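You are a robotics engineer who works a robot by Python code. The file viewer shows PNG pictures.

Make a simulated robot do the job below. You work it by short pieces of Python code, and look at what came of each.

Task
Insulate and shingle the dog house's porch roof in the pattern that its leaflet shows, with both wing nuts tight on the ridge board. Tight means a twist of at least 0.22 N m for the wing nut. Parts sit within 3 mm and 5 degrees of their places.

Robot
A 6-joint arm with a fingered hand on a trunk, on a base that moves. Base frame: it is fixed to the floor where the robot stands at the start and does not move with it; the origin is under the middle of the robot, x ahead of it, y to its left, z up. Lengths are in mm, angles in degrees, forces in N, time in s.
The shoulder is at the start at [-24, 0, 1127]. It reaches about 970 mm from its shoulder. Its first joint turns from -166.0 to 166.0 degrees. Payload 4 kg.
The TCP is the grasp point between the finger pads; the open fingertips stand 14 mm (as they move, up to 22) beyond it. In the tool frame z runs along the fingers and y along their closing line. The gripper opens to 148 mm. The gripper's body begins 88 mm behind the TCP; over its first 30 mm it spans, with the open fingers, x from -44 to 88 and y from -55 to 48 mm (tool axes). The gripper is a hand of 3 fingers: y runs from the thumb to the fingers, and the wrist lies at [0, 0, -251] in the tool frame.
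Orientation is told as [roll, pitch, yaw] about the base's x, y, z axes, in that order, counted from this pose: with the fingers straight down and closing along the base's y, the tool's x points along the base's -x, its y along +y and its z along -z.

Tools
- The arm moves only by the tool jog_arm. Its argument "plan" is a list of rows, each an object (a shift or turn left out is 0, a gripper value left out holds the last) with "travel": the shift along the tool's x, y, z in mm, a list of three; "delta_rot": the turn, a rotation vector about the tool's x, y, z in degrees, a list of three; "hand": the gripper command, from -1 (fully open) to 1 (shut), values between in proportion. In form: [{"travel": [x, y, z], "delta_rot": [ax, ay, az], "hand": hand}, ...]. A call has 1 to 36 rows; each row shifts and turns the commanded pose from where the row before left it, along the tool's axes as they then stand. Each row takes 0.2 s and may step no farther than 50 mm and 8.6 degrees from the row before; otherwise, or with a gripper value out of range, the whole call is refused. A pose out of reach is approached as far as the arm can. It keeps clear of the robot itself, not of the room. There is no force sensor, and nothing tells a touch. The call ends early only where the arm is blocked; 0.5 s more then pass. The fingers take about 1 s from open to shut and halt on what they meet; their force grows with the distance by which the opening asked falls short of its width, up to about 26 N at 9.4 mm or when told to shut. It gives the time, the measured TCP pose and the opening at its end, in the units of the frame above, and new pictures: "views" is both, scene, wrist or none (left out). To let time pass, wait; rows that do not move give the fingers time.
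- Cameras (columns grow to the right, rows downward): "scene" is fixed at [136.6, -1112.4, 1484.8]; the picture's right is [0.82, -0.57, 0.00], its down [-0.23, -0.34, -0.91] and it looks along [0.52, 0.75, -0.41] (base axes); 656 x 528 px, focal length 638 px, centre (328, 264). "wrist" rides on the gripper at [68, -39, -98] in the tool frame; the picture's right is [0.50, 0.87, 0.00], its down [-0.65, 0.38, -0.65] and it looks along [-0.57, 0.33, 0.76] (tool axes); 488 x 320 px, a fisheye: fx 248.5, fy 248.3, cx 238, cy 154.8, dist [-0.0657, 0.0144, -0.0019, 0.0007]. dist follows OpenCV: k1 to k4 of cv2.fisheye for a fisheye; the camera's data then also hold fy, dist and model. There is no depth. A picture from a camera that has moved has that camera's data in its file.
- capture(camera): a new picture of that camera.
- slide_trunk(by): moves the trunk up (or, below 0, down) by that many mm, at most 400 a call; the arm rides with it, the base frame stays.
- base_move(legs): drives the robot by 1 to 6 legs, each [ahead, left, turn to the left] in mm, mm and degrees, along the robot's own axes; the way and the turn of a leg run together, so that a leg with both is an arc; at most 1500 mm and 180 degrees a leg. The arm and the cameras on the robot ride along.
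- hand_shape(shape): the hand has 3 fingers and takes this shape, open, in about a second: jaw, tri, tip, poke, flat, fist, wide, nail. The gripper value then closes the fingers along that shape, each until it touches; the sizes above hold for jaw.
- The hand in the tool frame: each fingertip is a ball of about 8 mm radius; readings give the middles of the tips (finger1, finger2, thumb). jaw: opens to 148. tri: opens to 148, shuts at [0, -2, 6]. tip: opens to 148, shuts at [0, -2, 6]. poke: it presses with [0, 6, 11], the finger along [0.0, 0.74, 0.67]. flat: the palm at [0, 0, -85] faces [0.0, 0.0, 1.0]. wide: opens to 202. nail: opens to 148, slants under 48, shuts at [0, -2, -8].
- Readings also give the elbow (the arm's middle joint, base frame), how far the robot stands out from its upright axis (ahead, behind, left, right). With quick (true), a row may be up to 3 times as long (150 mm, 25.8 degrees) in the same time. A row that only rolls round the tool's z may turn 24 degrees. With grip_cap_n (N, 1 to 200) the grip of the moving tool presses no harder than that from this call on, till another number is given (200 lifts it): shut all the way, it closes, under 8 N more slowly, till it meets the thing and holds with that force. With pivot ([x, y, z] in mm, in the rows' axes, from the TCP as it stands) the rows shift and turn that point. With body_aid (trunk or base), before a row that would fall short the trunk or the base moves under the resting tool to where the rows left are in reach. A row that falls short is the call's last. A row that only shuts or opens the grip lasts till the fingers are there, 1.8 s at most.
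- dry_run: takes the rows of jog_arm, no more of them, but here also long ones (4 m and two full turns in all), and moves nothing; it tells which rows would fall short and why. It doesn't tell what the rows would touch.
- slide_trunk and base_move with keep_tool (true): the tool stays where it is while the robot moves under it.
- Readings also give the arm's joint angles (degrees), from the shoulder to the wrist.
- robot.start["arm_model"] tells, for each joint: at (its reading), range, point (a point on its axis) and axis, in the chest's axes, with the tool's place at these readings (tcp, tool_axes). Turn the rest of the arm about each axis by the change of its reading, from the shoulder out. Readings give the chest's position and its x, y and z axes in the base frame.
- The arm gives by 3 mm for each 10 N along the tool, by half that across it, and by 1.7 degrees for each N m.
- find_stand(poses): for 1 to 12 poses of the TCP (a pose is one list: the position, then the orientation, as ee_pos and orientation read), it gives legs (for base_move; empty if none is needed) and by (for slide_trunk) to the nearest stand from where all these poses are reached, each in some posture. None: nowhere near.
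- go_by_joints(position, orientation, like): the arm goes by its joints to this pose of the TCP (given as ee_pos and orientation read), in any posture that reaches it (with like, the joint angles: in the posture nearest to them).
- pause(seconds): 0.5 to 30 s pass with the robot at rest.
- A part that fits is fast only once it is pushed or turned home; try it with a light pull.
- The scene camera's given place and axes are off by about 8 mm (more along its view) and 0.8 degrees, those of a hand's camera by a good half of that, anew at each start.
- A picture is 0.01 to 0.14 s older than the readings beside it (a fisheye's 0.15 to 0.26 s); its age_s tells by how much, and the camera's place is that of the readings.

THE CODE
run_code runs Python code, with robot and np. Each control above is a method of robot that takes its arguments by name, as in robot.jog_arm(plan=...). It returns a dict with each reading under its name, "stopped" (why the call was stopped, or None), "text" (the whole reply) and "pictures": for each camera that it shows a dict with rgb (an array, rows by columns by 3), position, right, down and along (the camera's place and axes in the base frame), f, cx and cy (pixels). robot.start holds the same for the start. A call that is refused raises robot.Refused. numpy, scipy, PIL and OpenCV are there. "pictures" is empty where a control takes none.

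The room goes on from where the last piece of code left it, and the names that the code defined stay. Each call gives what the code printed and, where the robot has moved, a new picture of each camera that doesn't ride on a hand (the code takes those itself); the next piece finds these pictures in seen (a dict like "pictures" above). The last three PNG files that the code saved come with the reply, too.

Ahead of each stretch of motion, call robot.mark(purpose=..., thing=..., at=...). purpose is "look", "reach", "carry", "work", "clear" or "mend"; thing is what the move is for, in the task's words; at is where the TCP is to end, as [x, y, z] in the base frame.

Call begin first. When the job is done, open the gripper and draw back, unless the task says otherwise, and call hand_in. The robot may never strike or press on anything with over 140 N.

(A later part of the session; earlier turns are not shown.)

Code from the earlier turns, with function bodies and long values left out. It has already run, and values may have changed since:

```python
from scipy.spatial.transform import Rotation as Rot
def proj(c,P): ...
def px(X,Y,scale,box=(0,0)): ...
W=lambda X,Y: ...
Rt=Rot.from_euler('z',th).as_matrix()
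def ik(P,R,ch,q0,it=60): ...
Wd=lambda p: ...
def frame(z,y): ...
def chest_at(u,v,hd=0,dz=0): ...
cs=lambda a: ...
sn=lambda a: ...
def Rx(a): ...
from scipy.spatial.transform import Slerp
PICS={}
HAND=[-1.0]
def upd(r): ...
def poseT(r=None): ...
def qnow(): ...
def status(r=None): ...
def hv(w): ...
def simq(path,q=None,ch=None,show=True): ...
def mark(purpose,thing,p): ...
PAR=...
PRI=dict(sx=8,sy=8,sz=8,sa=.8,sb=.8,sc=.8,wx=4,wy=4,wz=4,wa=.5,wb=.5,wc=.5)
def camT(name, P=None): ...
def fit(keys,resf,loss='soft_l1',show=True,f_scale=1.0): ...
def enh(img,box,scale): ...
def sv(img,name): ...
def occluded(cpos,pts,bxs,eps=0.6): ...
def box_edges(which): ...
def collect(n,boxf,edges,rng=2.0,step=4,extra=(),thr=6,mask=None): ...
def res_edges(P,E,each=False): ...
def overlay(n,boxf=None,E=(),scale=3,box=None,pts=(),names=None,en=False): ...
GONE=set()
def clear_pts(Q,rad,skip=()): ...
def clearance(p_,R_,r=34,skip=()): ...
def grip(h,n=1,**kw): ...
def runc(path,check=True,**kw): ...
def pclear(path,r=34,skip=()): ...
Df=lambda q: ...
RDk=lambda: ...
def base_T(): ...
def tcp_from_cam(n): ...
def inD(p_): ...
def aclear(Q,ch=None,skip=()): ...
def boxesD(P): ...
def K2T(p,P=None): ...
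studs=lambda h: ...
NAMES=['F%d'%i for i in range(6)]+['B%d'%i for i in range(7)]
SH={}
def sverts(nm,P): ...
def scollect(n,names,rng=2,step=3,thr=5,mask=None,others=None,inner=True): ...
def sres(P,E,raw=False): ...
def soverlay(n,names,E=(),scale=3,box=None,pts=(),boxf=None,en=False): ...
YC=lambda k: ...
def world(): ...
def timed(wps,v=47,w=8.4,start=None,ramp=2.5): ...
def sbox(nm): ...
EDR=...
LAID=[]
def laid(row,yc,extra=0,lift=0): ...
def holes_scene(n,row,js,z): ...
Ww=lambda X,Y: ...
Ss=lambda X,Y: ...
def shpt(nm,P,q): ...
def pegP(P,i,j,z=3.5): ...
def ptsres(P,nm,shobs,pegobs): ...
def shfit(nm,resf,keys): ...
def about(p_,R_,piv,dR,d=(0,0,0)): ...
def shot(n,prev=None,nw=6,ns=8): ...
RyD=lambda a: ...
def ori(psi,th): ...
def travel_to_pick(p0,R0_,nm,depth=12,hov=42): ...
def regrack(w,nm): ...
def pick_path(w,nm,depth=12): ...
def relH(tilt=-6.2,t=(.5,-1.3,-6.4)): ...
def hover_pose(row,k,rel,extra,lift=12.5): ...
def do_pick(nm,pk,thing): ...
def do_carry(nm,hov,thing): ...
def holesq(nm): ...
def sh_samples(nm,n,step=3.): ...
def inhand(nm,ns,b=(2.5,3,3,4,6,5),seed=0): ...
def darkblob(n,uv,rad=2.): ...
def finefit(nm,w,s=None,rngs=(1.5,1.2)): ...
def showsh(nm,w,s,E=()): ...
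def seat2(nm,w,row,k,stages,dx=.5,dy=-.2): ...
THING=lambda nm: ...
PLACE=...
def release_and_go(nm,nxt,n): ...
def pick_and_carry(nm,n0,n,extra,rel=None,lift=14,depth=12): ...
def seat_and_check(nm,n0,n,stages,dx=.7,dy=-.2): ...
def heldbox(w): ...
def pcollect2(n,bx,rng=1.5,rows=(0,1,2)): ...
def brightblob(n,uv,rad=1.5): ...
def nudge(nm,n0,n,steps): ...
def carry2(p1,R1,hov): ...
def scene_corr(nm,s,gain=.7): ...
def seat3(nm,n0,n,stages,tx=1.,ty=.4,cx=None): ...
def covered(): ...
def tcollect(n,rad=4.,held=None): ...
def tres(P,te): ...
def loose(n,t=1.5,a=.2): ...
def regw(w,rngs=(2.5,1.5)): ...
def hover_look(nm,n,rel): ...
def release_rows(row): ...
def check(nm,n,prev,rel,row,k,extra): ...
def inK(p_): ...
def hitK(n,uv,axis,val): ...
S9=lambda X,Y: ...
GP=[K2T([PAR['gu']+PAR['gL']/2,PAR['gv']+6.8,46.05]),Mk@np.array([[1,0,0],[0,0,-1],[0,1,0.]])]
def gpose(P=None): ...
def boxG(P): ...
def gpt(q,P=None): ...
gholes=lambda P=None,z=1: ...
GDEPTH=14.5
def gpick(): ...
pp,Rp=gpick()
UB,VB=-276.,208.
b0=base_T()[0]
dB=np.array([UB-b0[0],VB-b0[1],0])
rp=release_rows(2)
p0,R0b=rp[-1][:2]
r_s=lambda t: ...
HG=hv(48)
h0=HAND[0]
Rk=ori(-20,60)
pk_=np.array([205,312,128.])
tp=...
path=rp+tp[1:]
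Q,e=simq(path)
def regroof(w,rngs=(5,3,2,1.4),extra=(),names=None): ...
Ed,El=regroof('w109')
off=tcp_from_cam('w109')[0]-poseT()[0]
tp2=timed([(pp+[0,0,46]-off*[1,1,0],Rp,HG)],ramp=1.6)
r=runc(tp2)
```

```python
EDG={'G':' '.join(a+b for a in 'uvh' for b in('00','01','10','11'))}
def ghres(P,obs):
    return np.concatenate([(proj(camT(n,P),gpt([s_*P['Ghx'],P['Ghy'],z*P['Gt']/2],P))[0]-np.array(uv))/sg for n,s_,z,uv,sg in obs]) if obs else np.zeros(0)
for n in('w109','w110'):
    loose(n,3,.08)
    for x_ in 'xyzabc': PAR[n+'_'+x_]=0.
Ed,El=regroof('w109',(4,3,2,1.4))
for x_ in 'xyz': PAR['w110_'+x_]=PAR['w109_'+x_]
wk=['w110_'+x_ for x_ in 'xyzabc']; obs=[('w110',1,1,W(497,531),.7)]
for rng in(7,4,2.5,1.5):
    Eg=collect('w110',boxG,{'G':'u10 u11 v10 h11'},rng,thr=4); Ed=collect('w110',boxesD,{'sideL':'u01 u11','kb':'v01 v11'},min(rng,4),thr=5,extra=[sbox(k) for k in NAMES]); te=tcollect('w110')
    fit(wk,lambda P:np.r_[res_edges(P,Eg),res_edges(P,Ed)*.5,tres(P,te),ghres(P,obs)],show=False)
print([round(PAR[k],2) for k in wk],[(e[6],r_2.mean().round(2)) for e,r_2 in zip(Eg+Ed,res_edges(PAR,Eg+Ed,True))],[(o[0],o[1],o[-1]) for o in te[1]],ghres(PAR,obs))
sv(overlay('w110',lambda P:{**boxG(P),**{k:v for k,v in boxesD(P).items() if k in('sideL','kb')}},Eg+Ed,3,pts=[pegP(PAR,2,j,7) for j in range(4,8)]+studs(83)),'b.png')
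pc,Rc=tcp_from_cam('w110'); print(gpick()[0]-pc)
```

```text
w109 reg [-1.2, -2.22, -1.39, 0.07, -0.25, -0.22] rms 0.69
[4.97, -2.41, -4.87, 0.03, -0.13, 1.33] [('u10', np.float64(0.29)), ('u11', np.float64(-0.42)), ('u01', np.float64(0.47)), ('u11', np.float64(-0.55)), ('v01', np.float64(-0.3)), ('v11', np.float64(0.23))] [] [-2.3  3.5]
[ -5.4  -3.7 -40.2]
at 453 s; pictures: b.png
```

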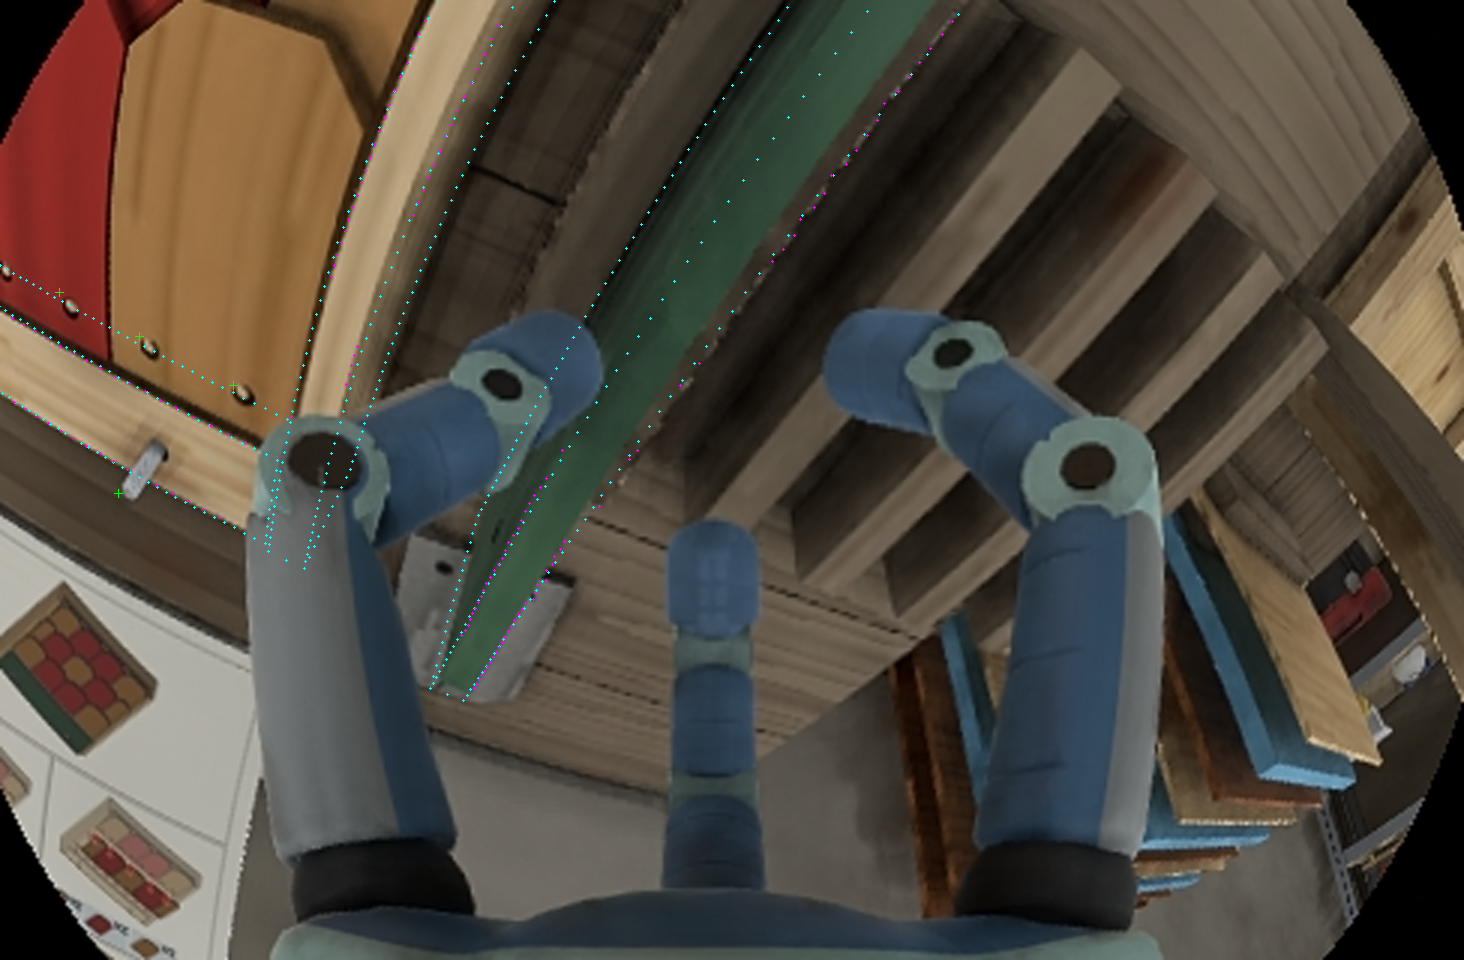

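```python
def green(n):
    im=PICS[n]['rgb'].astype(float); g=(im[...,1]-im[...,0]*.85-im[...,2]*.15)/(im.mean(2)+12); return np.clip((g+.02)/.3,0,1)
def gsil(n):
    c=camT(n); p_,R_=gpose(); a=R_.T@(c['position']-p_); h=np.array([PAR['GL'],PAR['GW'],PAR['Gt']])/2; out=[];inn=[]
    for ax,nm in enumerate('uvh'):
        for b in('00','01','10','11'):
            A_,B_=box_edges(nm+b); o=[k for k in range(3) if k!=ax]; vis=[(a[k]>h[k]) if A_[k] else (a[k]<-h[k]) for k in o]
            if sum(vis)==1: out.append(nm+b)
            elif sum(vis)==2: inn.append(nm+b)
    return ' '.join(out),' '.join(inn)
def collectG(n,rng,extra=(),inner=False):
    sil,inn=gsil(n); keep=PICS[n]['rgb']; PICS[n]['rgb']=np.repeat((green(n)*120)[...,None],3,2)
    try: E=collect(n,boxG,{'G':sil},rng,thr=25,extra=extra)
    finally: PICS[n]['rgb']=keep
    return E+(collect(n,boxG,{'G':inn},min(rng,1.5),thr=3,extra=extra) if inner and inn else [])
pk4={(2,5):W(71,306),(2,6):W(149,348),(2,7):W(242,394)}
pr=lambda P:np.concatenate([(proj(camT('w110',P),pegP(P,i,j,7.3)+RDk()@[.5,.3,0])[0]-np.array(uv))/.4 for (i,j),uv in pk4.items()])
for x_,v_ in zip('xyzabc',(-1.2,-2.2,-1.4,0,0,0)): PAR['w110_'+x_]=v_
loose('w110',3,.15); fit(wk,pr,show=False); print([round(PAR[k],2) for k in wk])
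def gfit(resf,keys=(),pri=(3,3,3,2,2,2)):
    for k,s_ in zip('xyzabc',pri): PAR['Gd'+k]=0.; PRI['Gd'+k]=s_
    o=fit(['Gd'+k for k in 'xyzabc']+list(keys),resf,show=False); ps=gpose(); d=[round(PAR['Gd'+k],2) for k in 'xyzabc']
    for k in 'xyzabc': PAR.pop('Gd'+k); PRI.pop('Gd'+k)
    GP[0],GP[1]=ps; return d
rackb=[(lambda q:K2T(q),(107,450,0),(325,472.5,39.5))]
for rng in(6,3,1.5):
    Eg=collectG('w110',rng,rackb,rng<2)+collectG('s110',2,rackb+list(boxesD(PAR).values())[:2]); Ed=collect('w110',boxesD,{'sideL':'u01 u11','kb':'v01 v11'},1.5,thr=5,extra=[sbox(k) for k in NAMES])
    print(gfit(lambda P:np.r_[res_edges(P,Eg),res_edges(P,Ed)*.5,pr(P),ghres(P,obs)],wk,(.7,.2,1,.7,.3,.05)))
print([round(PAR[k],2) for k in wk],[(e[0],e[6],float(r_2.mean().round(2))) for e,r_2 in zip(Eg+Ed,res_edges(PAR,Eg+Ed,True))],pr(PAR).round(1),ghres(PAR,obs))
sv(overlay('w110',lambda P:{**boxG(P),**{k:v for k,v in boxesD(P).items() if k in('sideL','kb')}},Eg+Ed,3,pts=[pegP(PAR,2,j,7) for j in range(4,8)]+studs(83)),'b.png')
pc,Rc=tcp_from_cam('w110'); print(gpick()[0]-pc)
```

```text
[0.31, -1.14, 1.18, -0.04, -0.01, 0.02]
[-0.06, -0.8, 0.14, -0.19, 0.29, -0.03]
[0.08, -0.18, -0.13, -0.05, 0.03, -0.03]
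[-0.23, 0.02, 0.46, 0.05, 0.04, -0.03]
[-0.57, -1.39, -0.09, -0.04, -0.54, 0.26] [('w110', 'u01', 0.0), ('w110', 'u10', 0.12), ('w110', 'v11', -0.04), ('w110', 'u11', -0.19), ('s110', 'u10', -0.01), ('s110', 'v00', -0.2), ('s110', 'v11', 0.27), ('w110', 'u01', -0.21), ('w110', 'u11', 0.15), ('w110', 'v01', 0.34), ('w110', 'v11', -0.21)] [-0.9 -0.5 -0.5 -1.  -0.4 -0.7] [-0.6  1.6]
[ -0.1  -5.1 -45.9]
at 453 s; pictures: b.png
```

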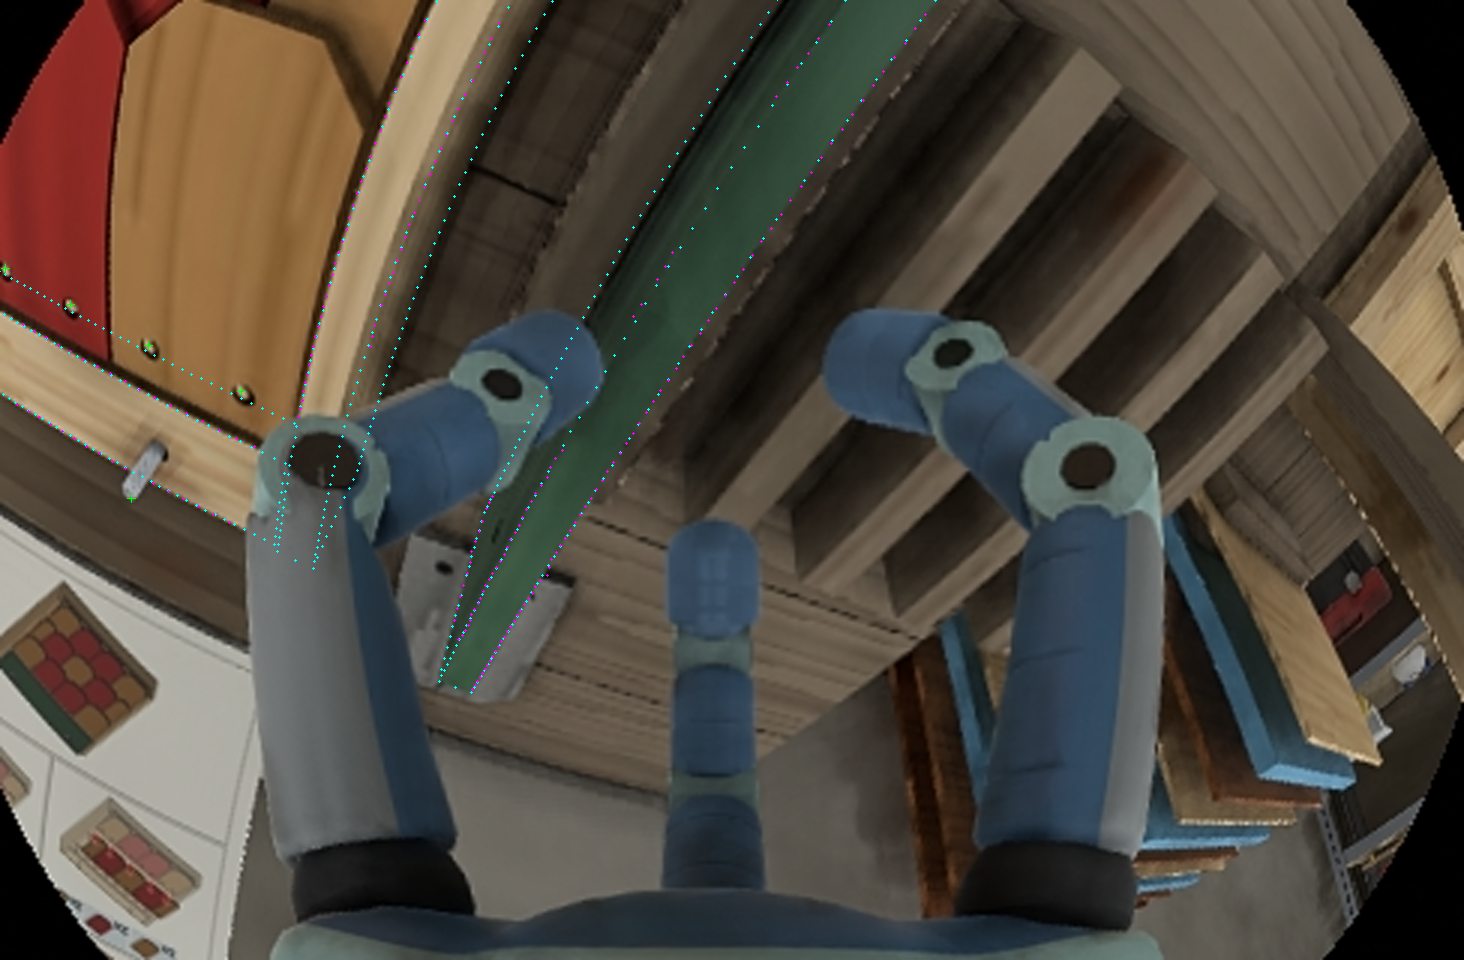

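```python
def step_to(w,tgt,fr=((.6,.25),(1,.65),(1,.92),(1,1)),h=None):
    pc,Rc=tcp_from_cam(w); pa,Ra=poseT(); tg=(pa+tgt[0]-pc,tgt[1]@Rc.T@Ra); sl=Slerp([0,1],Rot.from_matrix([Ra,tg[1]])); d=tg[0]-pa; h=HAND[0] if h is None else h
    return [(pa,Ra,HAND[0])]+[(pa+d*[a,a,b],sl(a).as_matrix(),h) for a,b in fr]
PAR['w110_b']=-.2
tg=gpick(); pk=step_to('w110',tg,((.8,.25),(1,.62),(1,.9),(1,1))); print(pk[-1][0]-pk[0][0])
mark('reach','ridge board',pk[-1][0]); runc(pk); r=grip(1.,grip_cap_n=22); r=upd(robot.pause(seconds=.8)); print(r['width'],r['fingertips'])
shot('111','110'); sv(overlay('w111',boxG,(),3),'a.png')
```

```text
[ -0.1  -5.1 -46. ]
rows 4 err 0.1 margin 56 max dq [0. 1. 1. 0. 2. 0.] end [-26.  44.  75.  -4.  54. -61.]
t 454.5 T [249.7 482.   77.7] z [-0.005, -0.007, -1.0] y [0.002, 1.0, -0.007] w 49.0 q [-26.  44.  75.  -4.  55. -61.] stop None
t 456.4 T [249.8 482.1  78. ] z [-0.004, -0.007, -1.0] y [0.002, 1.0, -0.007] w 14.8 q [-26.  44.  75.  -4.  54. -61.] stop None
[[7.3, 5.8, 7.5], [-9.0, 5.7, 6.1], [-0.4, -22.2, 5.3]]
14.8 [[3.6, 5.1, 5.3], [-5.9, 5.3, 4.2], [-0.6, -19.3, 5.5]]
at 458 s; pictures: scene, a.png
```

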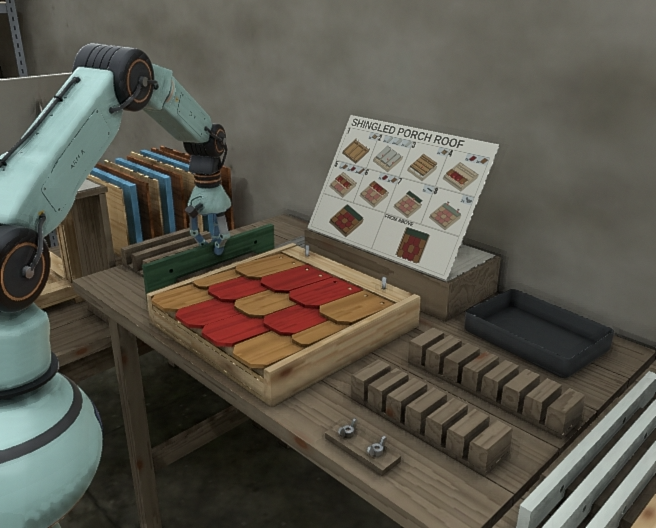

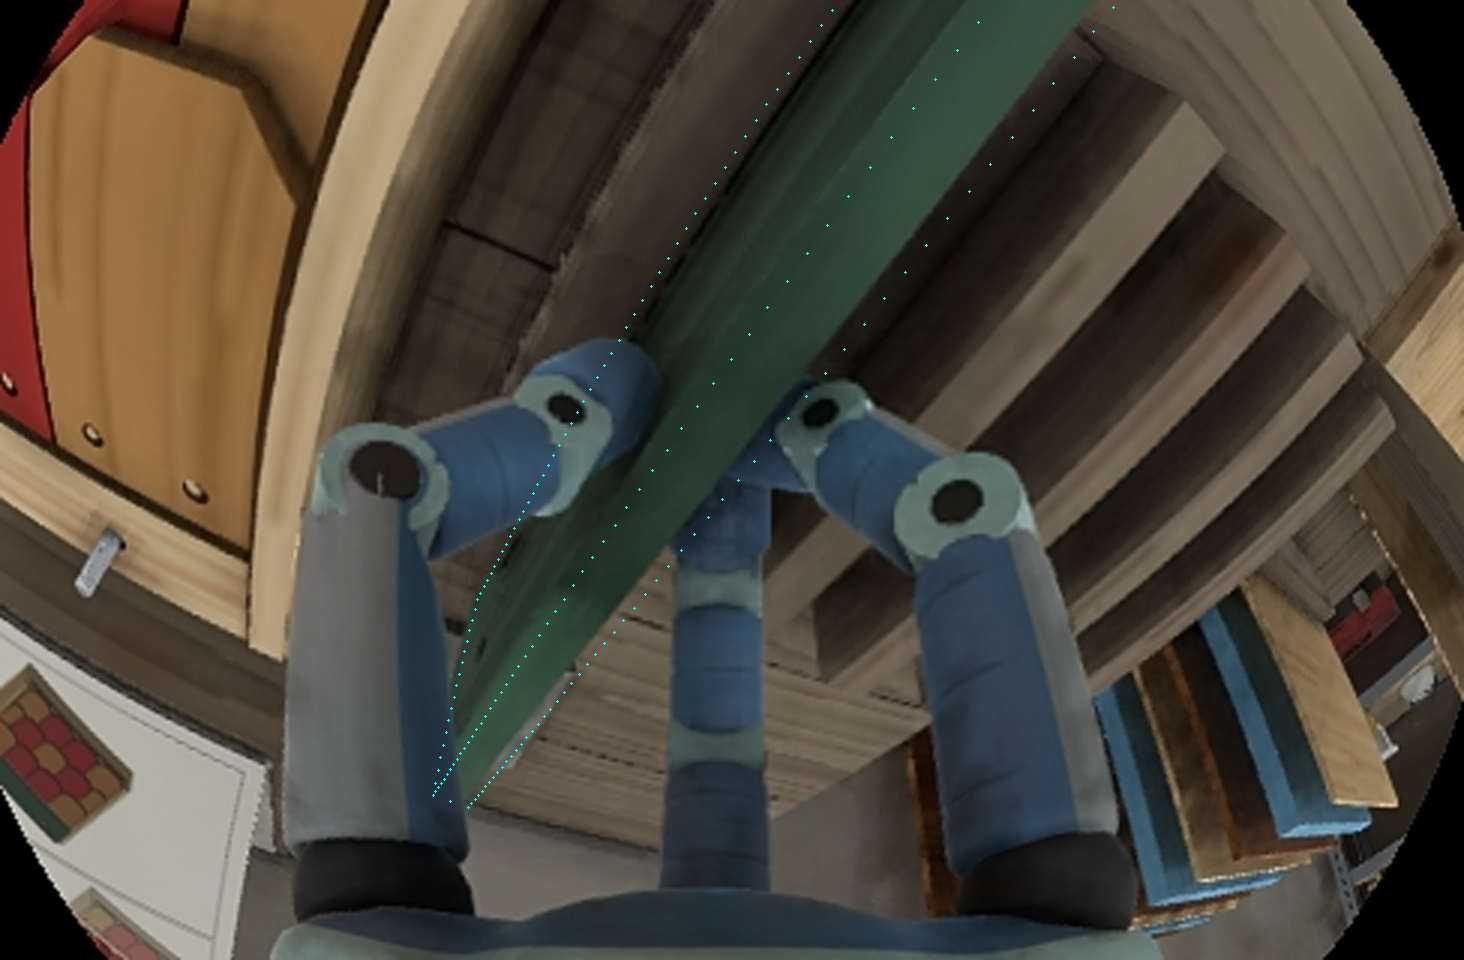

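```python
def g_in_tool(n): pc,Rc=tcp_from_cam(n); return Rc.T@(GP[0]-pc),Rc.T@GP[1]
def g_follow(n,rel): pc,Rc=tcp_from_cam(n); GP[0],GP[1]=pc+Rc@rel[0],Rc@rel[1]
GNOM=np.array([[-1,0,0],[0,0,-1],[0,-1,0.]])
def ginfo(rel): print('top edge in tool',(rel[0]+rel[1]@[0,46,0]).round(1),'tilt',np.degrees(Rot.from_matrix(rel[1]@GNOM.T).as_rotvec()).round(1))
wk=['w111_'+x_ for x_ in 'xyzabc']; loose('w111',2,.15); pk4={(2,5):W(8,381),(2,6):W(92,434),(2,7):W(196,491)}
pr=lambda P:np.concatenate([(proj(camT('w111',P),pegP(P,i,j,7.3)+RDk()@[.5,.3,0])[0]-np.array(uv))/.4 for (i,j),uv in pk4.items()])
fit(wk,pr,show=False); GP[1]=Rx(3)@GP[1]; GP[0]=GP[0]+[0,-1.5,0]; obs=[('w111',1,1,W(483,646),.7)]
for rng in(5,3,1.5):
    Eg=collectG('w111',rng,rackb,rng<2)+collectG('s111',2,rackb+list(boxesD(PAR).values())[:2]); Ed=collect('w111',boxesD,{'sideL':'u01 u11','kb':'v01 v11'},2,thr=5,extra=[sbox(k) for k in NAMES])
    print(gfit(lambda P:np.r_[res_edges(P,Eg),res_edges(P,Ed)*.5,pr(P),ghres(P,obs)],wk,(.7,.5,2,3,.3,.1)))
print([round(PAR[k],2) for k in wk]); relG=g_in_tool('w111'); ginfo(relG); sv(overlay('w111',boxG,Eg,3),'a.png')
RD_=RDk(); XC,Y0,ZP=128.,172.,36.5
def g_lean(al,lift=0):
    R_=RD_@Rx(al); return Df([XC,Y0,ZP+lift])-R_@[0,-46.05,-6.8],R_
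def tool_for(ps,rel): R_=ps[1]@rel[1].T; return ps[0]-R_@rel[0],R_
relS=(None,Rx(-6)@GNOM); relS=(np.array([relG[0][0]+0,-7.5,6.])+relS[1]@[0,-(46-GDEPTH),0],relS[1]); ginfo(relS)
offG=tcp_from_cam('w111')[0]-poseT()[0]; pa,Ra=poseT(); hov=tool_for(g_lean(30,22),relS); hov=(hov[0]-offG*[1,1,0],hov[1]); sl=Slerp([0,1],Rot.from_matrix([Ra,hov[1]])); r_s=lambda t:sl(t).as_matrix()
cp=timed([(pa+[0,0,55],Ra),(pa+[-6,-12,104],r_s(.03)),(np.r_[.5*(pa+hov[0])[:2],178],r_s(.55)),(hov[0]+[4,18,26],r_s(.95)),hov],v=38,w=7,ramp=2.5)
GONE.add('ridge') if isinstance(GONE,set) else GONE.append('ridge')
def g_pts(): return np.array([(x,y,z) for x in np.linspace(-181,181,13) for y in(-46,0,46) for z in(-6.8,6.8)])
Q,e=simq(cp); print(aclear(Q))
for p_,R_,h in cp:
    q=relS[0]+g_pts()@relS[1].T; print(p_.round(),clearance(p_,R_,14)[:2],clear_pts(p_+offG+q@R_.T,np.zeros(len(q)))[:2])
```

```text
[0.07, 0.12, -0.61, -1.85, 0.1, -0.21]
[-0.01, -0.02, -0.01, -0.1, 0.05, -0.09]
[-0.46, 0.41, 0.73, 0.17, 0.05, -0.05]
[-0.9, -0.36, -0.91, -0.0, -0.69, 0.31]
top edge in tool [  2.2  -8.9 -10.7] tilt [-1.4  0.8 -0.2]
top edge in tool [ 2.9 -9.  -8.4] tilt [-6.  0.  0.]
rows 13 err 0.1 margin 26 max dq [2. 3. 4. 7. 5. 5.] end [-31.  47.  93. -53.  89. -27.]
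(132.3, 'rack', 13)
[250. 481.  76.] (28.5, 'rack') (1.2, 'rack')
[250. 481.  84.] (36.1, 'rack') (0.0, 'rack')
[250. 481. 115.] (67.4, 'rack') (0.0, 'rack')
[248. 478. 158.] (106.5, 'sideL') (39.0, 'rack')
[241. 463. 180.] (121.1, 'sideL') (53.2, 'leaf')
[233. 445. 180.] (118.0, 'sideL') (46.0, 'sideL')
[224. 422. 179.] (111.5, 'sideL') (41.6, 'F2')
[214. 397. 179.] (103.7, 'B0') (42.9, 'F2')
[204. 373. 178.] (101.9, 'B0') (40.2, 'stud1')
[191. 347. 173.] (99.3, 'B0') (50.0, 'B2')
[178. 320. 164.] (91.0, 'B2') (48.6, 'B1')
[167. 293. 150.] (76.3, 'B2') (43.4, 'B1')
[162. 275. 128.] (52.6, 'B2') (26.6, 'B4')
[162. 271. 122.] (45.5, 'B2') (20.9, 'B4')
at 458 s; pictures: a.png
```

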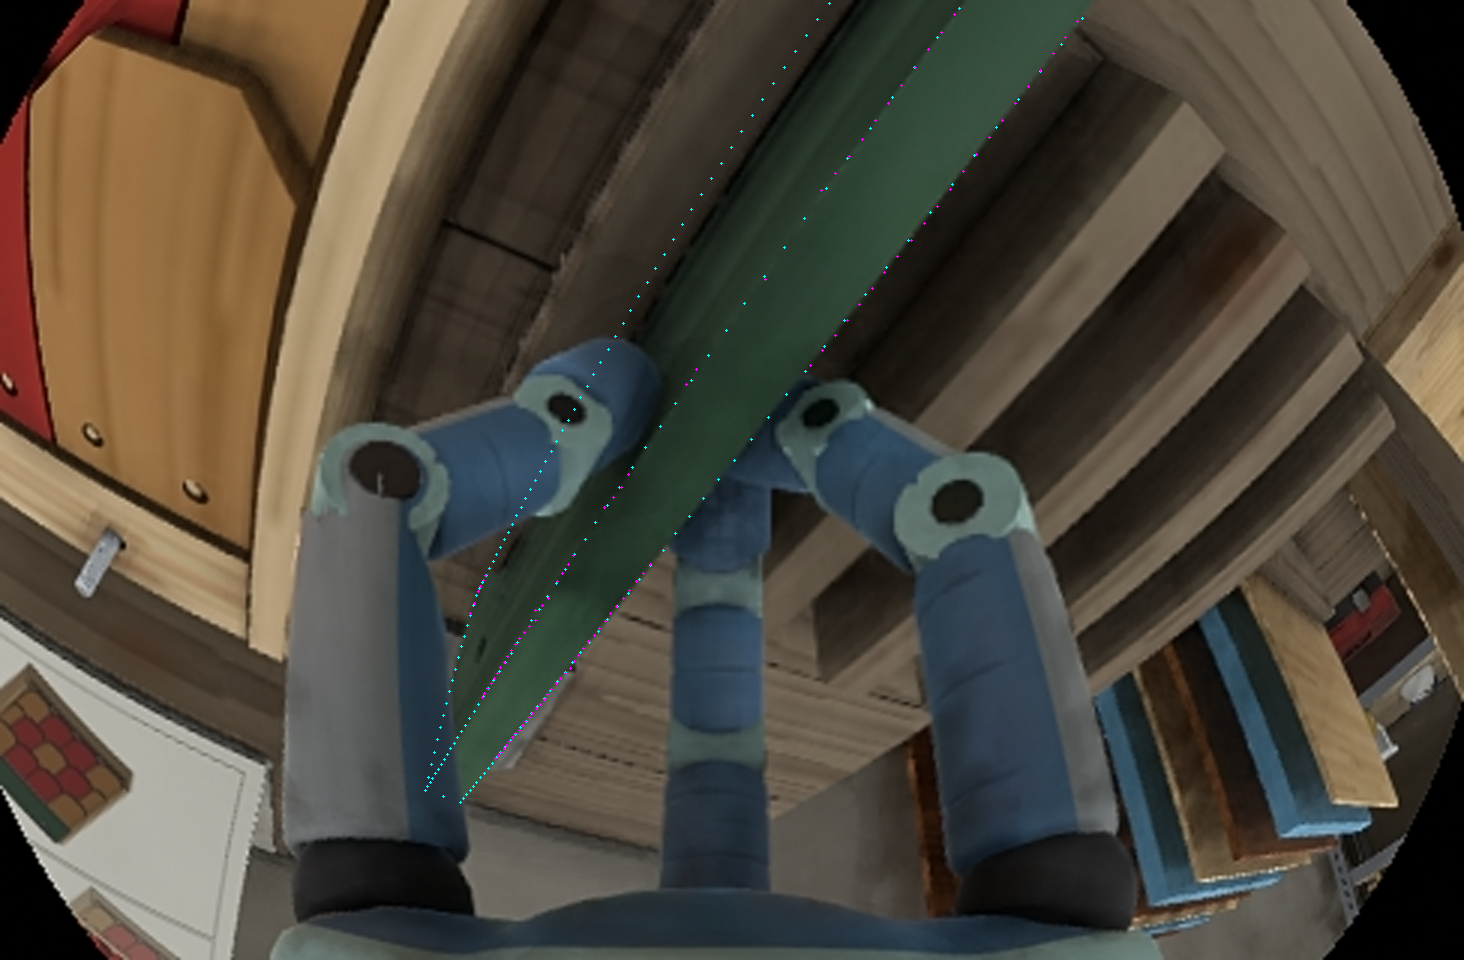

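```python
mark('carry','ridge board',cp[-1][0]); r=runc(cp); print(r['fingertips'])
shot('112'); loose('w112',2,.15); PAR['w112_x']=-1.;PAR['w112_y']=-1.;PAR['w112_z']=-1.; g_follow('w112',relS)
sv(overlay('w112',boxG,(),3),'a.png'); sv(overlay('s112',boxG,(),6,box=(140,210,400,380)),'b.png')
```

```text
rows 13 err 0.1 margin 26 max dq [2. 3. 4. 7. 5. 5.] end [-31.  47.  93. -53.  89. -27.]
t 460.7 T [161.8 269.1 124.8] z [-0.009, -0.911, -0.412] y [0.002, 0.412, -0.911] w 15.0 q [-31.  46.  93. -53.  89. -27.] stop None
[[4.3, 5.2, 3.5], [-5.9, 5.3, 4.2], [-0.9, -19.8, 5.6]]
at 461 s; pictures: scene, a.png, b.png
```

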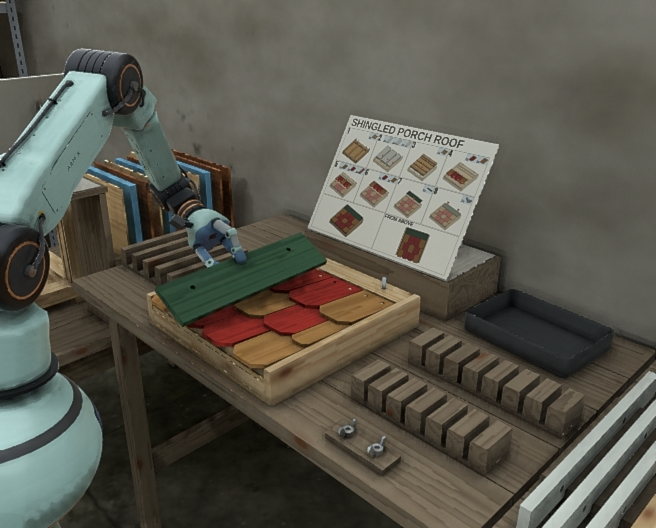

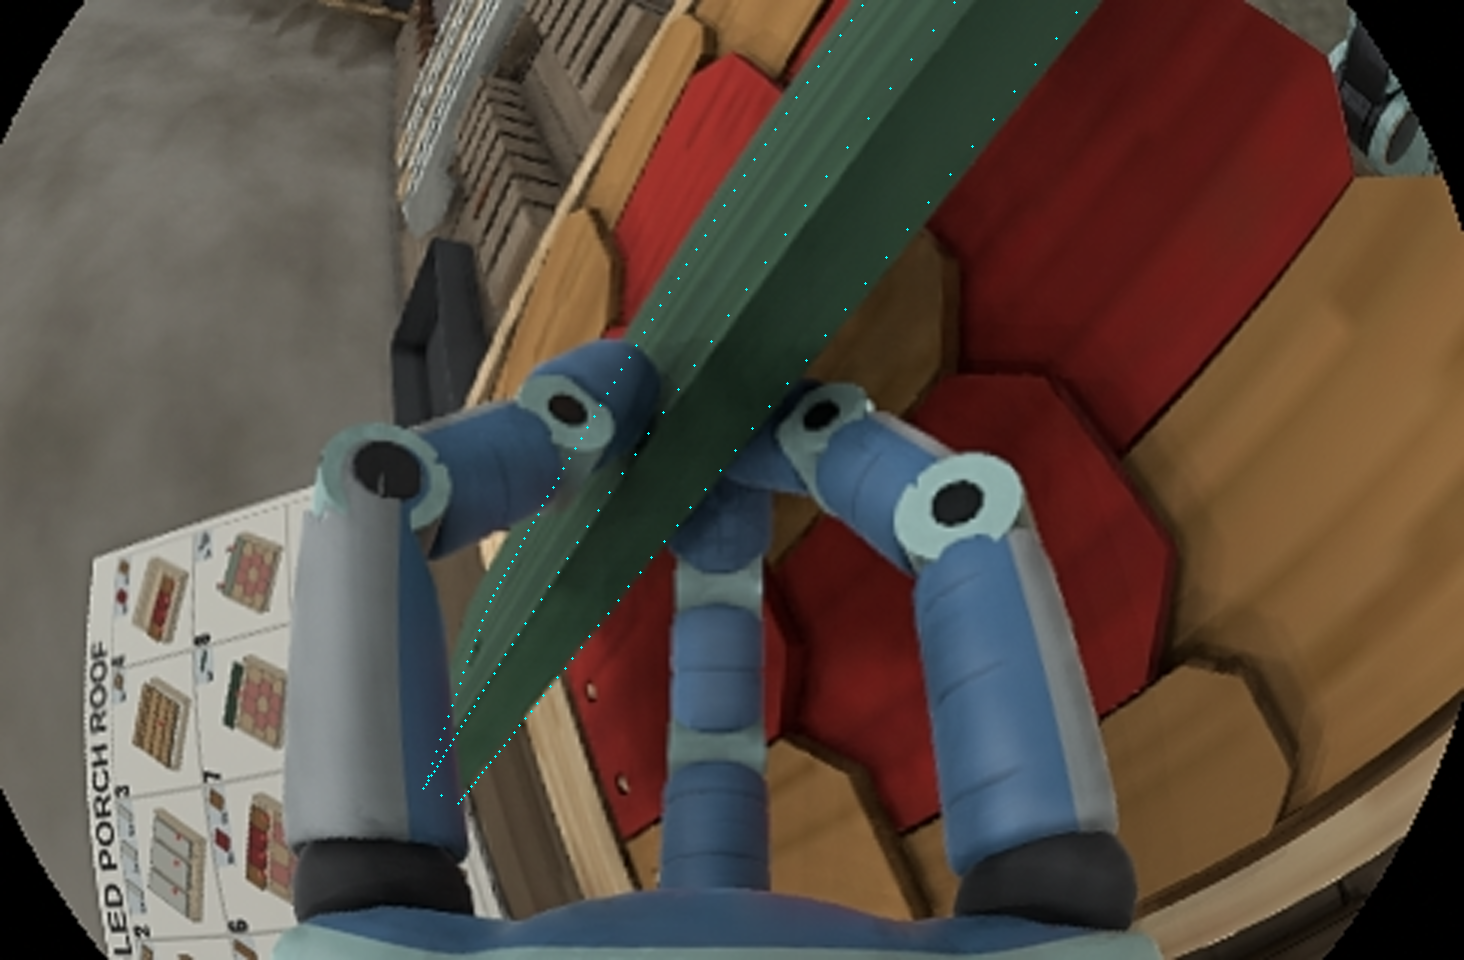

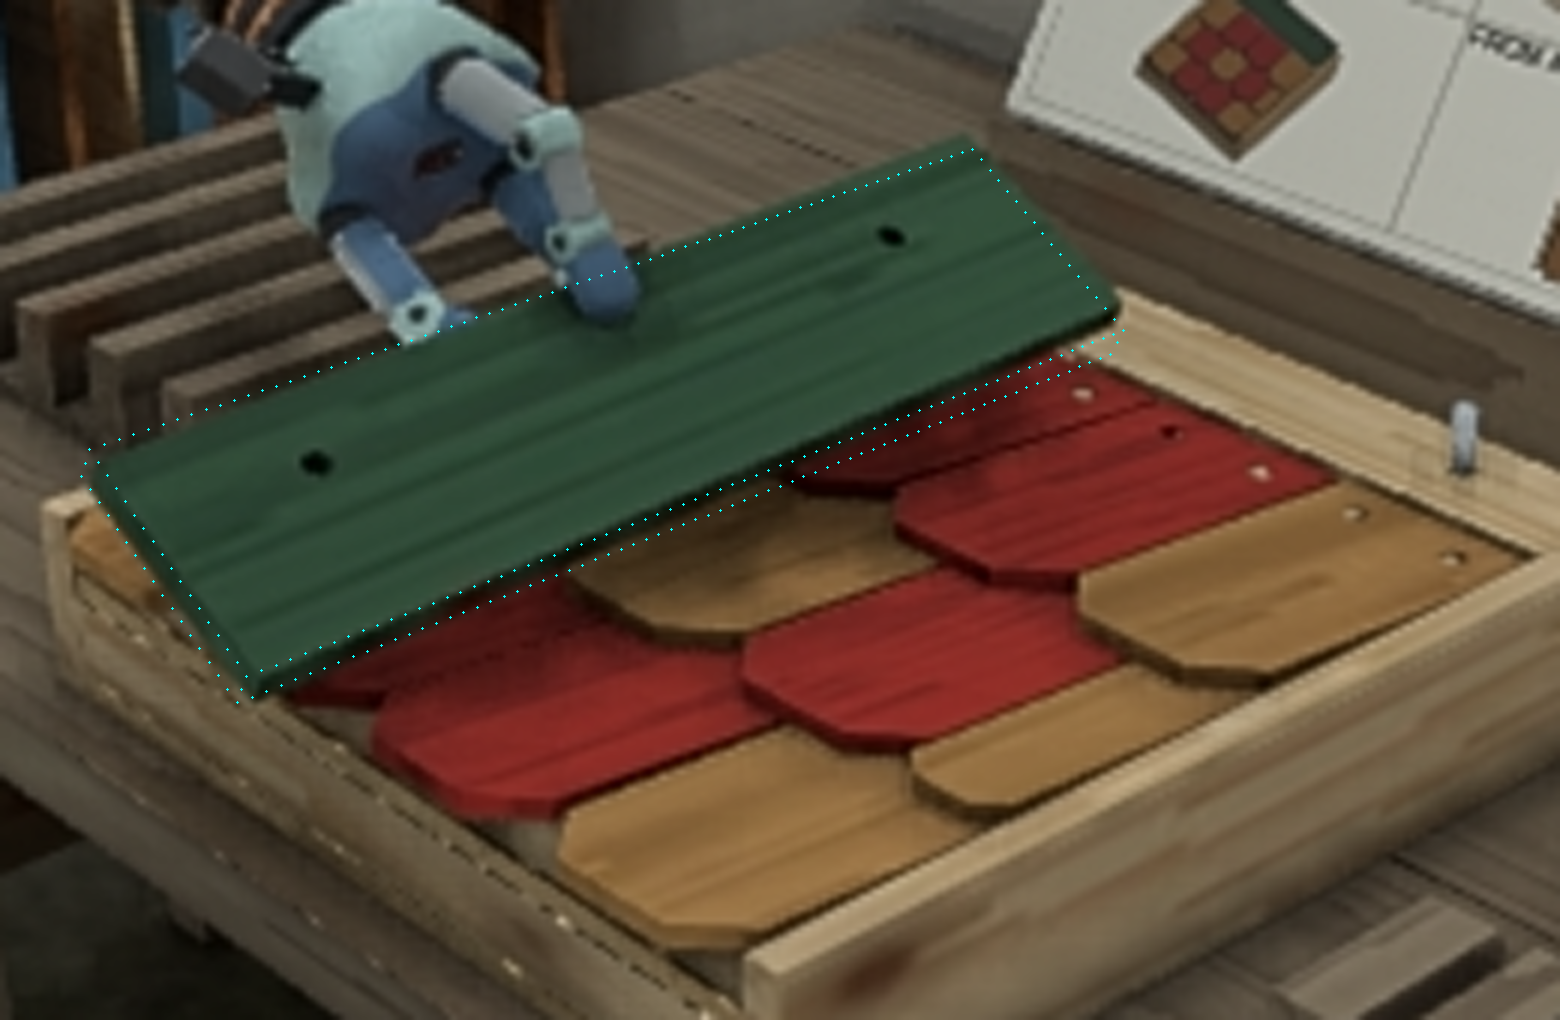

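```python
def gbox(m=1.): f,lo,hi=boxG(PAR)['G']; return (f,lo-m,hi+m)
S6=lambda X,Y:px(X,Y,6,(140,210)); obs=[('s112',-1,1,darkblob('s112',S6(316,463))[0]-[.15,-.2],.15),('s112',1,1,darkblob('s112',S6(891,236))[0]-[.15,-.2],.15),('w112',1,1,W(476,647),.7)]
wk=['w112_'+x_ for x_ in 'xyzabc']; rel=g_in_tool('w112'); Ed,El=regroof('w112',(3,2,1.4),extra=[gbox(5)]); g_follow('w112',rel)
print(gfit(lambda P:ghres(P,obs)))
for rng in(5,3,1.5,1.5):
    Eg=collectG('w112',rng,(),rng<2)+collectG('s112',min(rng,3))
    print(gfit(lambda P:np.r_[res_edges(P,Eg),ghres(P,obs),sres(P,El)*.3],wk))
print([(e[0],e[6],float(r_2.mean().round(2))) for e,r_2 in zip(Eg,res_edges(PAR,Eg,True))],ghres(PAR,obs).round(1),[round(PAR[k],2) for k in wk])
relG=g_in_tool('w112'); ginfo(relG); print('low corners',inD(gpt([-181,-46,-6.8])),inD(gpt([181,-46,-6.8])),'angles',Rot.from_matrix(RDk().T@GP[1]).as_euler('xyz',degrees=True))
sv(overlay('w112',boxG,Eg,3),'a.png'); sv(overlay('s112',boxG,Eg,6,box=(140,210,400,380)),'b.png')
```

```text
w112 reg [-1.14, -1.82, -0.23, 0.59, -0.03, -0.34] rms 0.8
[-0.67, 0.49, 2.55, 0.22, -0.88, 1.5]
[2.75, 1.85, -0.51, -2.2, 0.23, 0.04]
[-0.01, 0.16, -0.09, -0.11, -0.01, -0.23]
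[0.02, -0.81, 0.05, -0.26, 0.08, -0.1]
[0.04, -0.12, 0.0, 0.02, -0.0, -0.06]
[('w112', 'u01', 0.04), ('w112', 'u10', -0.5), ('w112', 'u11', 0.28), ('s112', 'u00', 1.17), ('s112', 'u11', -0.32), ('s112', 'v00', -0.39), ('s112', 'v11', 0.25)] [ 4.2 -7.5  3.9  0.1 -0.5  3. ] [-0.48, -1.31, 0.75, 0.65, 0.44, -0.19]
top edge in tool [ 2.4 -8.7 -9.1] tilt [-3.6 -1.2  1.2]
low corners [-49.5 168.9  60.1] [312.4 171.7  65.6] angles [28.5 -0.9  0.4]
at 461 s; pictures: a.png, b.png
```

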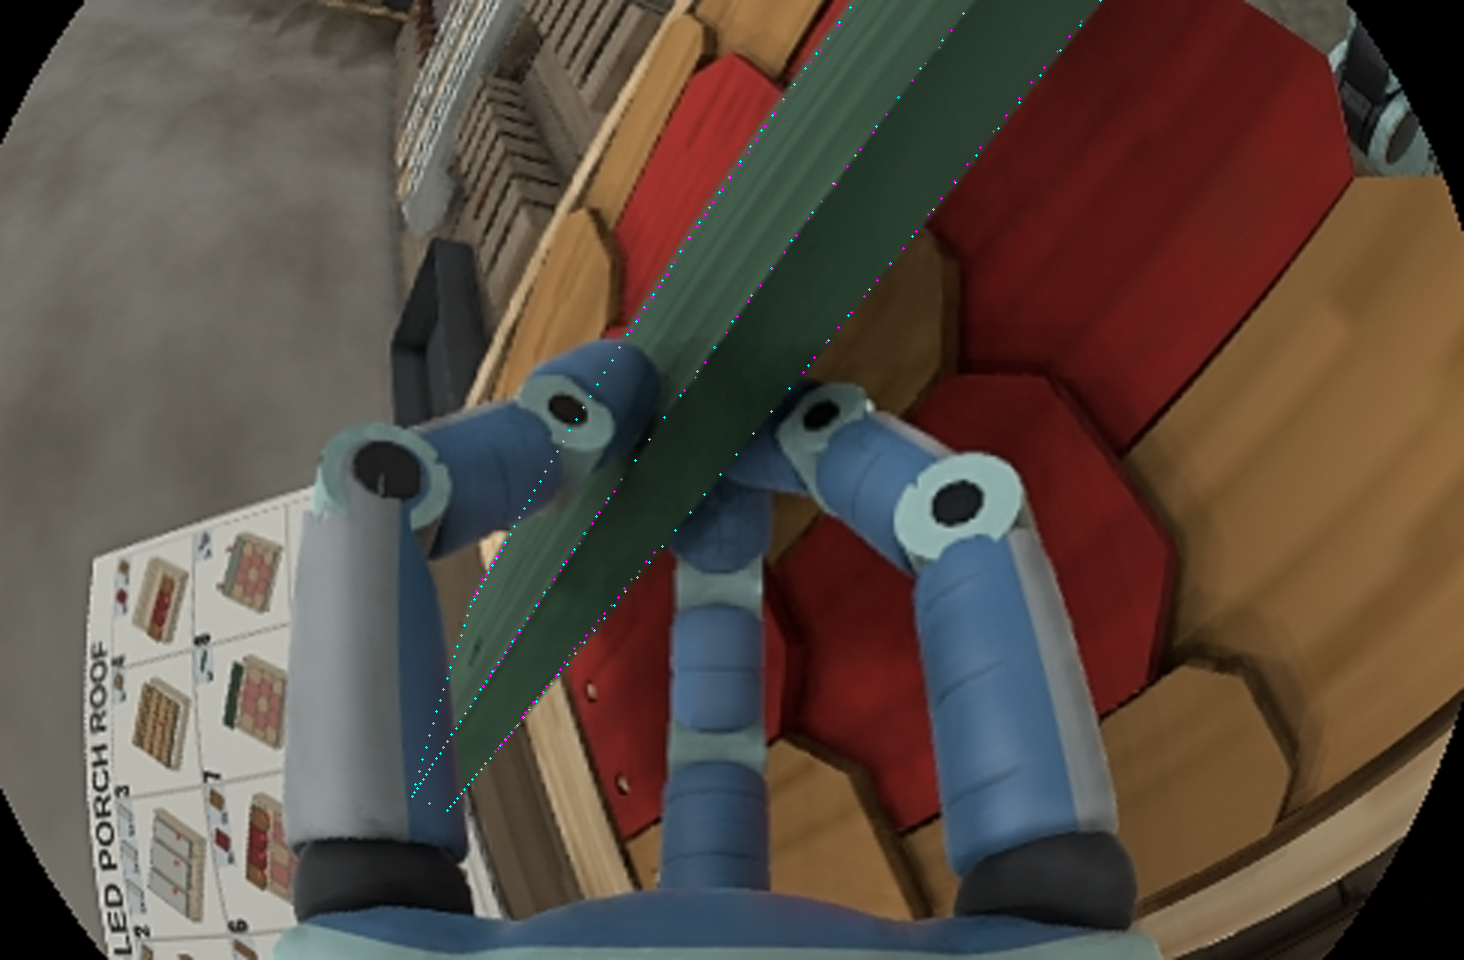

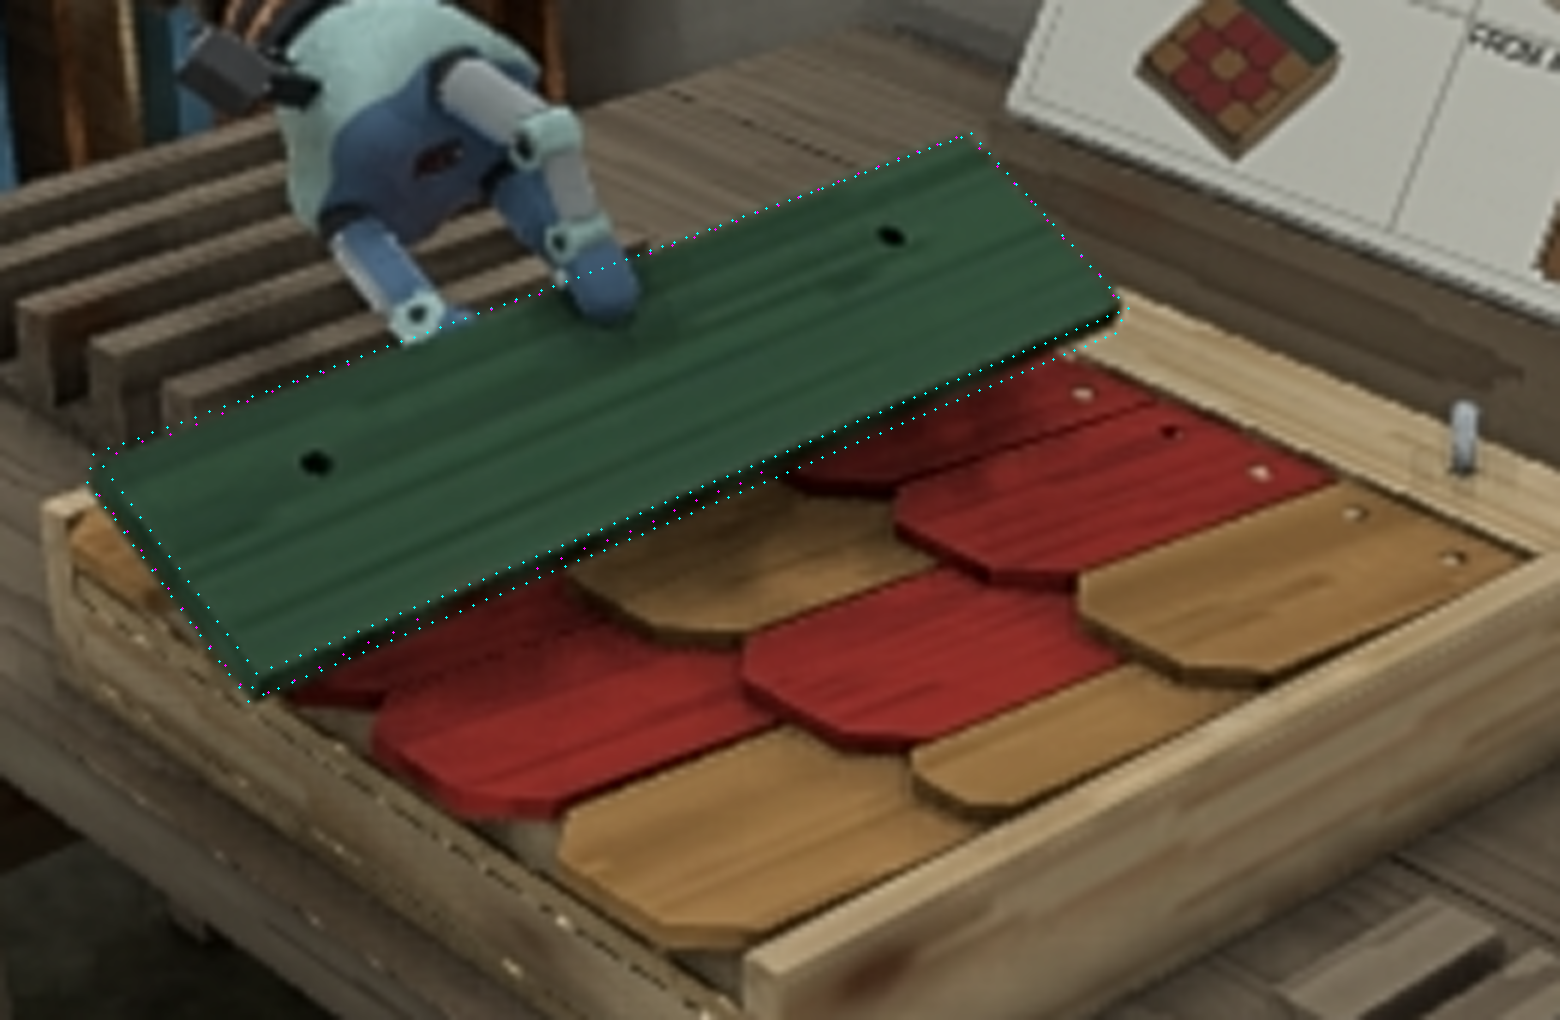

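```python
pa,Ra=poseT(); pc,Rc=tcp_from_cam('w112'); toR=lambda p_,R_,h:(pa+p_-pc,R_@Rc.T@Ra,h)
seg=[toR(*tool_for(g_lean(al,lf),relG),1.) for al,lf in((28,21),(27.3,11),(26.5,3),(26,-1))]
setp=[(pa,Ra,1.)]+seg
Rt1=tool_for(g_lean(26,-1),relG)[1]; th0=-np.degrees(np.arcsin((RD_.T@Rt1[:,2])[2])); ft=np.array([0,10.5,6.]); p1=tool_for(g_lean(26,-1),relG)[0]; f0=inD(p1+Rt1@ft); print(f0,th0)
dd=np.hypot(f0[1]-Y0,f0[2]-ZP); be0=np.degrees(np.arctan2(f0[2]-ZP,f0[1]-Y0))
for zt in np.arange(6,12,.5):
    be1=np.degrees(np.arcsin(zt/dd)); relp=[toR(p1,Rt1,hv(26))]
    for t,s_,b,up in((.3,.25,0,0),(.7,.7,1,0),(1,1,4,0),(1.15,1,13,0),(1.5,1,27,2)):
        be=be0+(be1-be0)*s_; R_=RD_@Rx((31-th0)*t)@RD_.T@Rt1; f=Df([f0[0],Y0+dd*cs(be)+b,ZP+dd*sn(be)+up]); relp.append(toR(f-R_@ft,R_,hv(26)))
    cl=[clearance(p_+pc-pa,R_,21)[:2] for p_,R_,h in relp]
    if min(cl)[0]>1.8: break
print(zt,cl,[clearance(p_+pc-pa,R_,13)[:2] for p_,R_,h in setp])
def gflat(): return g_lean(0,0)
def g_grip(ps,zc=7.2,yc=-17.5):
    # tool pose for the grip across the width; fingertips' middles zc above the underside
    p_,R_=ps; Rt_=frame(-R_[:,2],R_[:,1]); return p_+R_@[0,0,-6.8+zc]-Rt_@[0,yc,6.],Rt_
tgG=g_grip(gflat(),yc=-20.5); hovG=toR(tgG[0]+[0,0,42],tgG[1],-1.); pe_,Re_,_=relp[-1]; sl=Slerp([0,1],Rot.from_matrix([Re_,hovG[1]])); r_s=lambda t:sl(t).as_matrix()
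h0=HAND[0]; HAND[0]=hv(26); up=timed([(pe_+[0,10,30],r_s(.25),hv(45)),(hovG[0]+[0,10,10],r_s(.8),hv(140)),hovG],start=(pe_,Re_),ramp=1.6); HAND[0]=h0
_w2=world; GON=[False]
def world():
    b=_w2()
    if GON[0]: b.update(boxG(PAR))
    return b
GPs=list(GP); GP[0],GP[1]=gflat(); GON[0]=True
print([clearance(p_+pc-pa,R_,8+37*(1-h))[:2] for p_,R_,h in up]); print('grip pose',[clearance(*g_grip(gflat(),yc=yc),r_2,skip=('G',))[:2] for r_2,yc in((82,-20.5),(76,-19),(70,-17.5))],clearance(*tgG,82)); GON[0]=False; GP[0],GP[1]=GPs
Q,e=simq(setp+relp+up[1:]); print(aclear(Q))
```

```text
[129.7 245.1  58.4] 22.363181720259355
8.0 [(15.0, 'B2'), (12.4, 'B2'), (6.3, 'B2'), (2.1, 'B2'), (2.1, 'B2'), (4.1, 'B2')] [(48.5, 'B2'), (42.6, 'B2'), (31.2, 'B2'), (21.6, 'B2'), (16.6, 'B2')]
[(2.7, 'G'), (7.4, 'G'), (24.4, 'G'), (31.3, 'G'), (32.8, 'G'), (33.4, 'G'), (35.5, 'G'), (32.2, 'G'), (30.0, 'G')]
grip pose [(-0.5, 'B0'), (-0.5, 'B0'), (2.0, 'B1')] (-0.5, 'B0', 26)
rows 18 err 0.2 margin 25 max dq [ 5.  6.  4. 11.  7. 13.] end [ -7.  20. 112.  -2.  40. -80.]
(96.2, 'rack', 13)
at 461 s; pictures: none, as the robot has not moved
```

```python
import inspect
print(poseT()[0]); 
for r_ in setp: print(r_[0].round(1),r_[2])
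mark('carry','ridge board',setp[-1][0]); runc(setp); shot('113','112')
sv=sv
```

```text
[161.8 269.3 124.9]
[161.8 269.3 124.9] 1.0
[159.6 271.5 118.8] 1.0
[159.6 272.  107.9] 1.0
[159.6 272.5  98.9] 1.0
[159.6 272.8  94.3] 1.0
rows 4 err 0.2 margin 25 max dq [0. 2. 1. 1. 1. 1.] end [-31.  51.  90. -53.  90. -26.]
t 462.5 T [158.8 275.6  94.1] z [-0.025, -0.928, -0.371] y [-0.007, 0.372, -0.928] w 15.0 q [-32.  52.  90. -53.  90. -25.] stop None
at 463 s; pictures: scene
```

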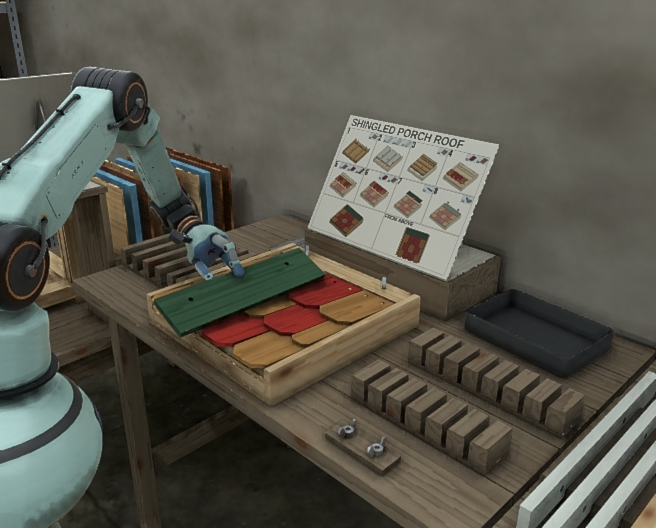

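```python
g_follow('w113',relG)
sv(overlay('w113',boxG,scale=2),'a.png'); sv(overlay('s113',boxG,scale=4,box=(130,200,400,380)),'b.png')
print(inD(gpt([[0,-46,-6.8],[0,46,-6.8],[-181,-46,-6.8],[181,-46,-6.8]])).round(1))
```

```text
[[126.8 173.   35.3]
 [126.7 255.7  75.6]
 [-54.2 173.   34.8]
 [307.8 173.   35.8]]
at 463 s; pictures: a.png, b.png
```

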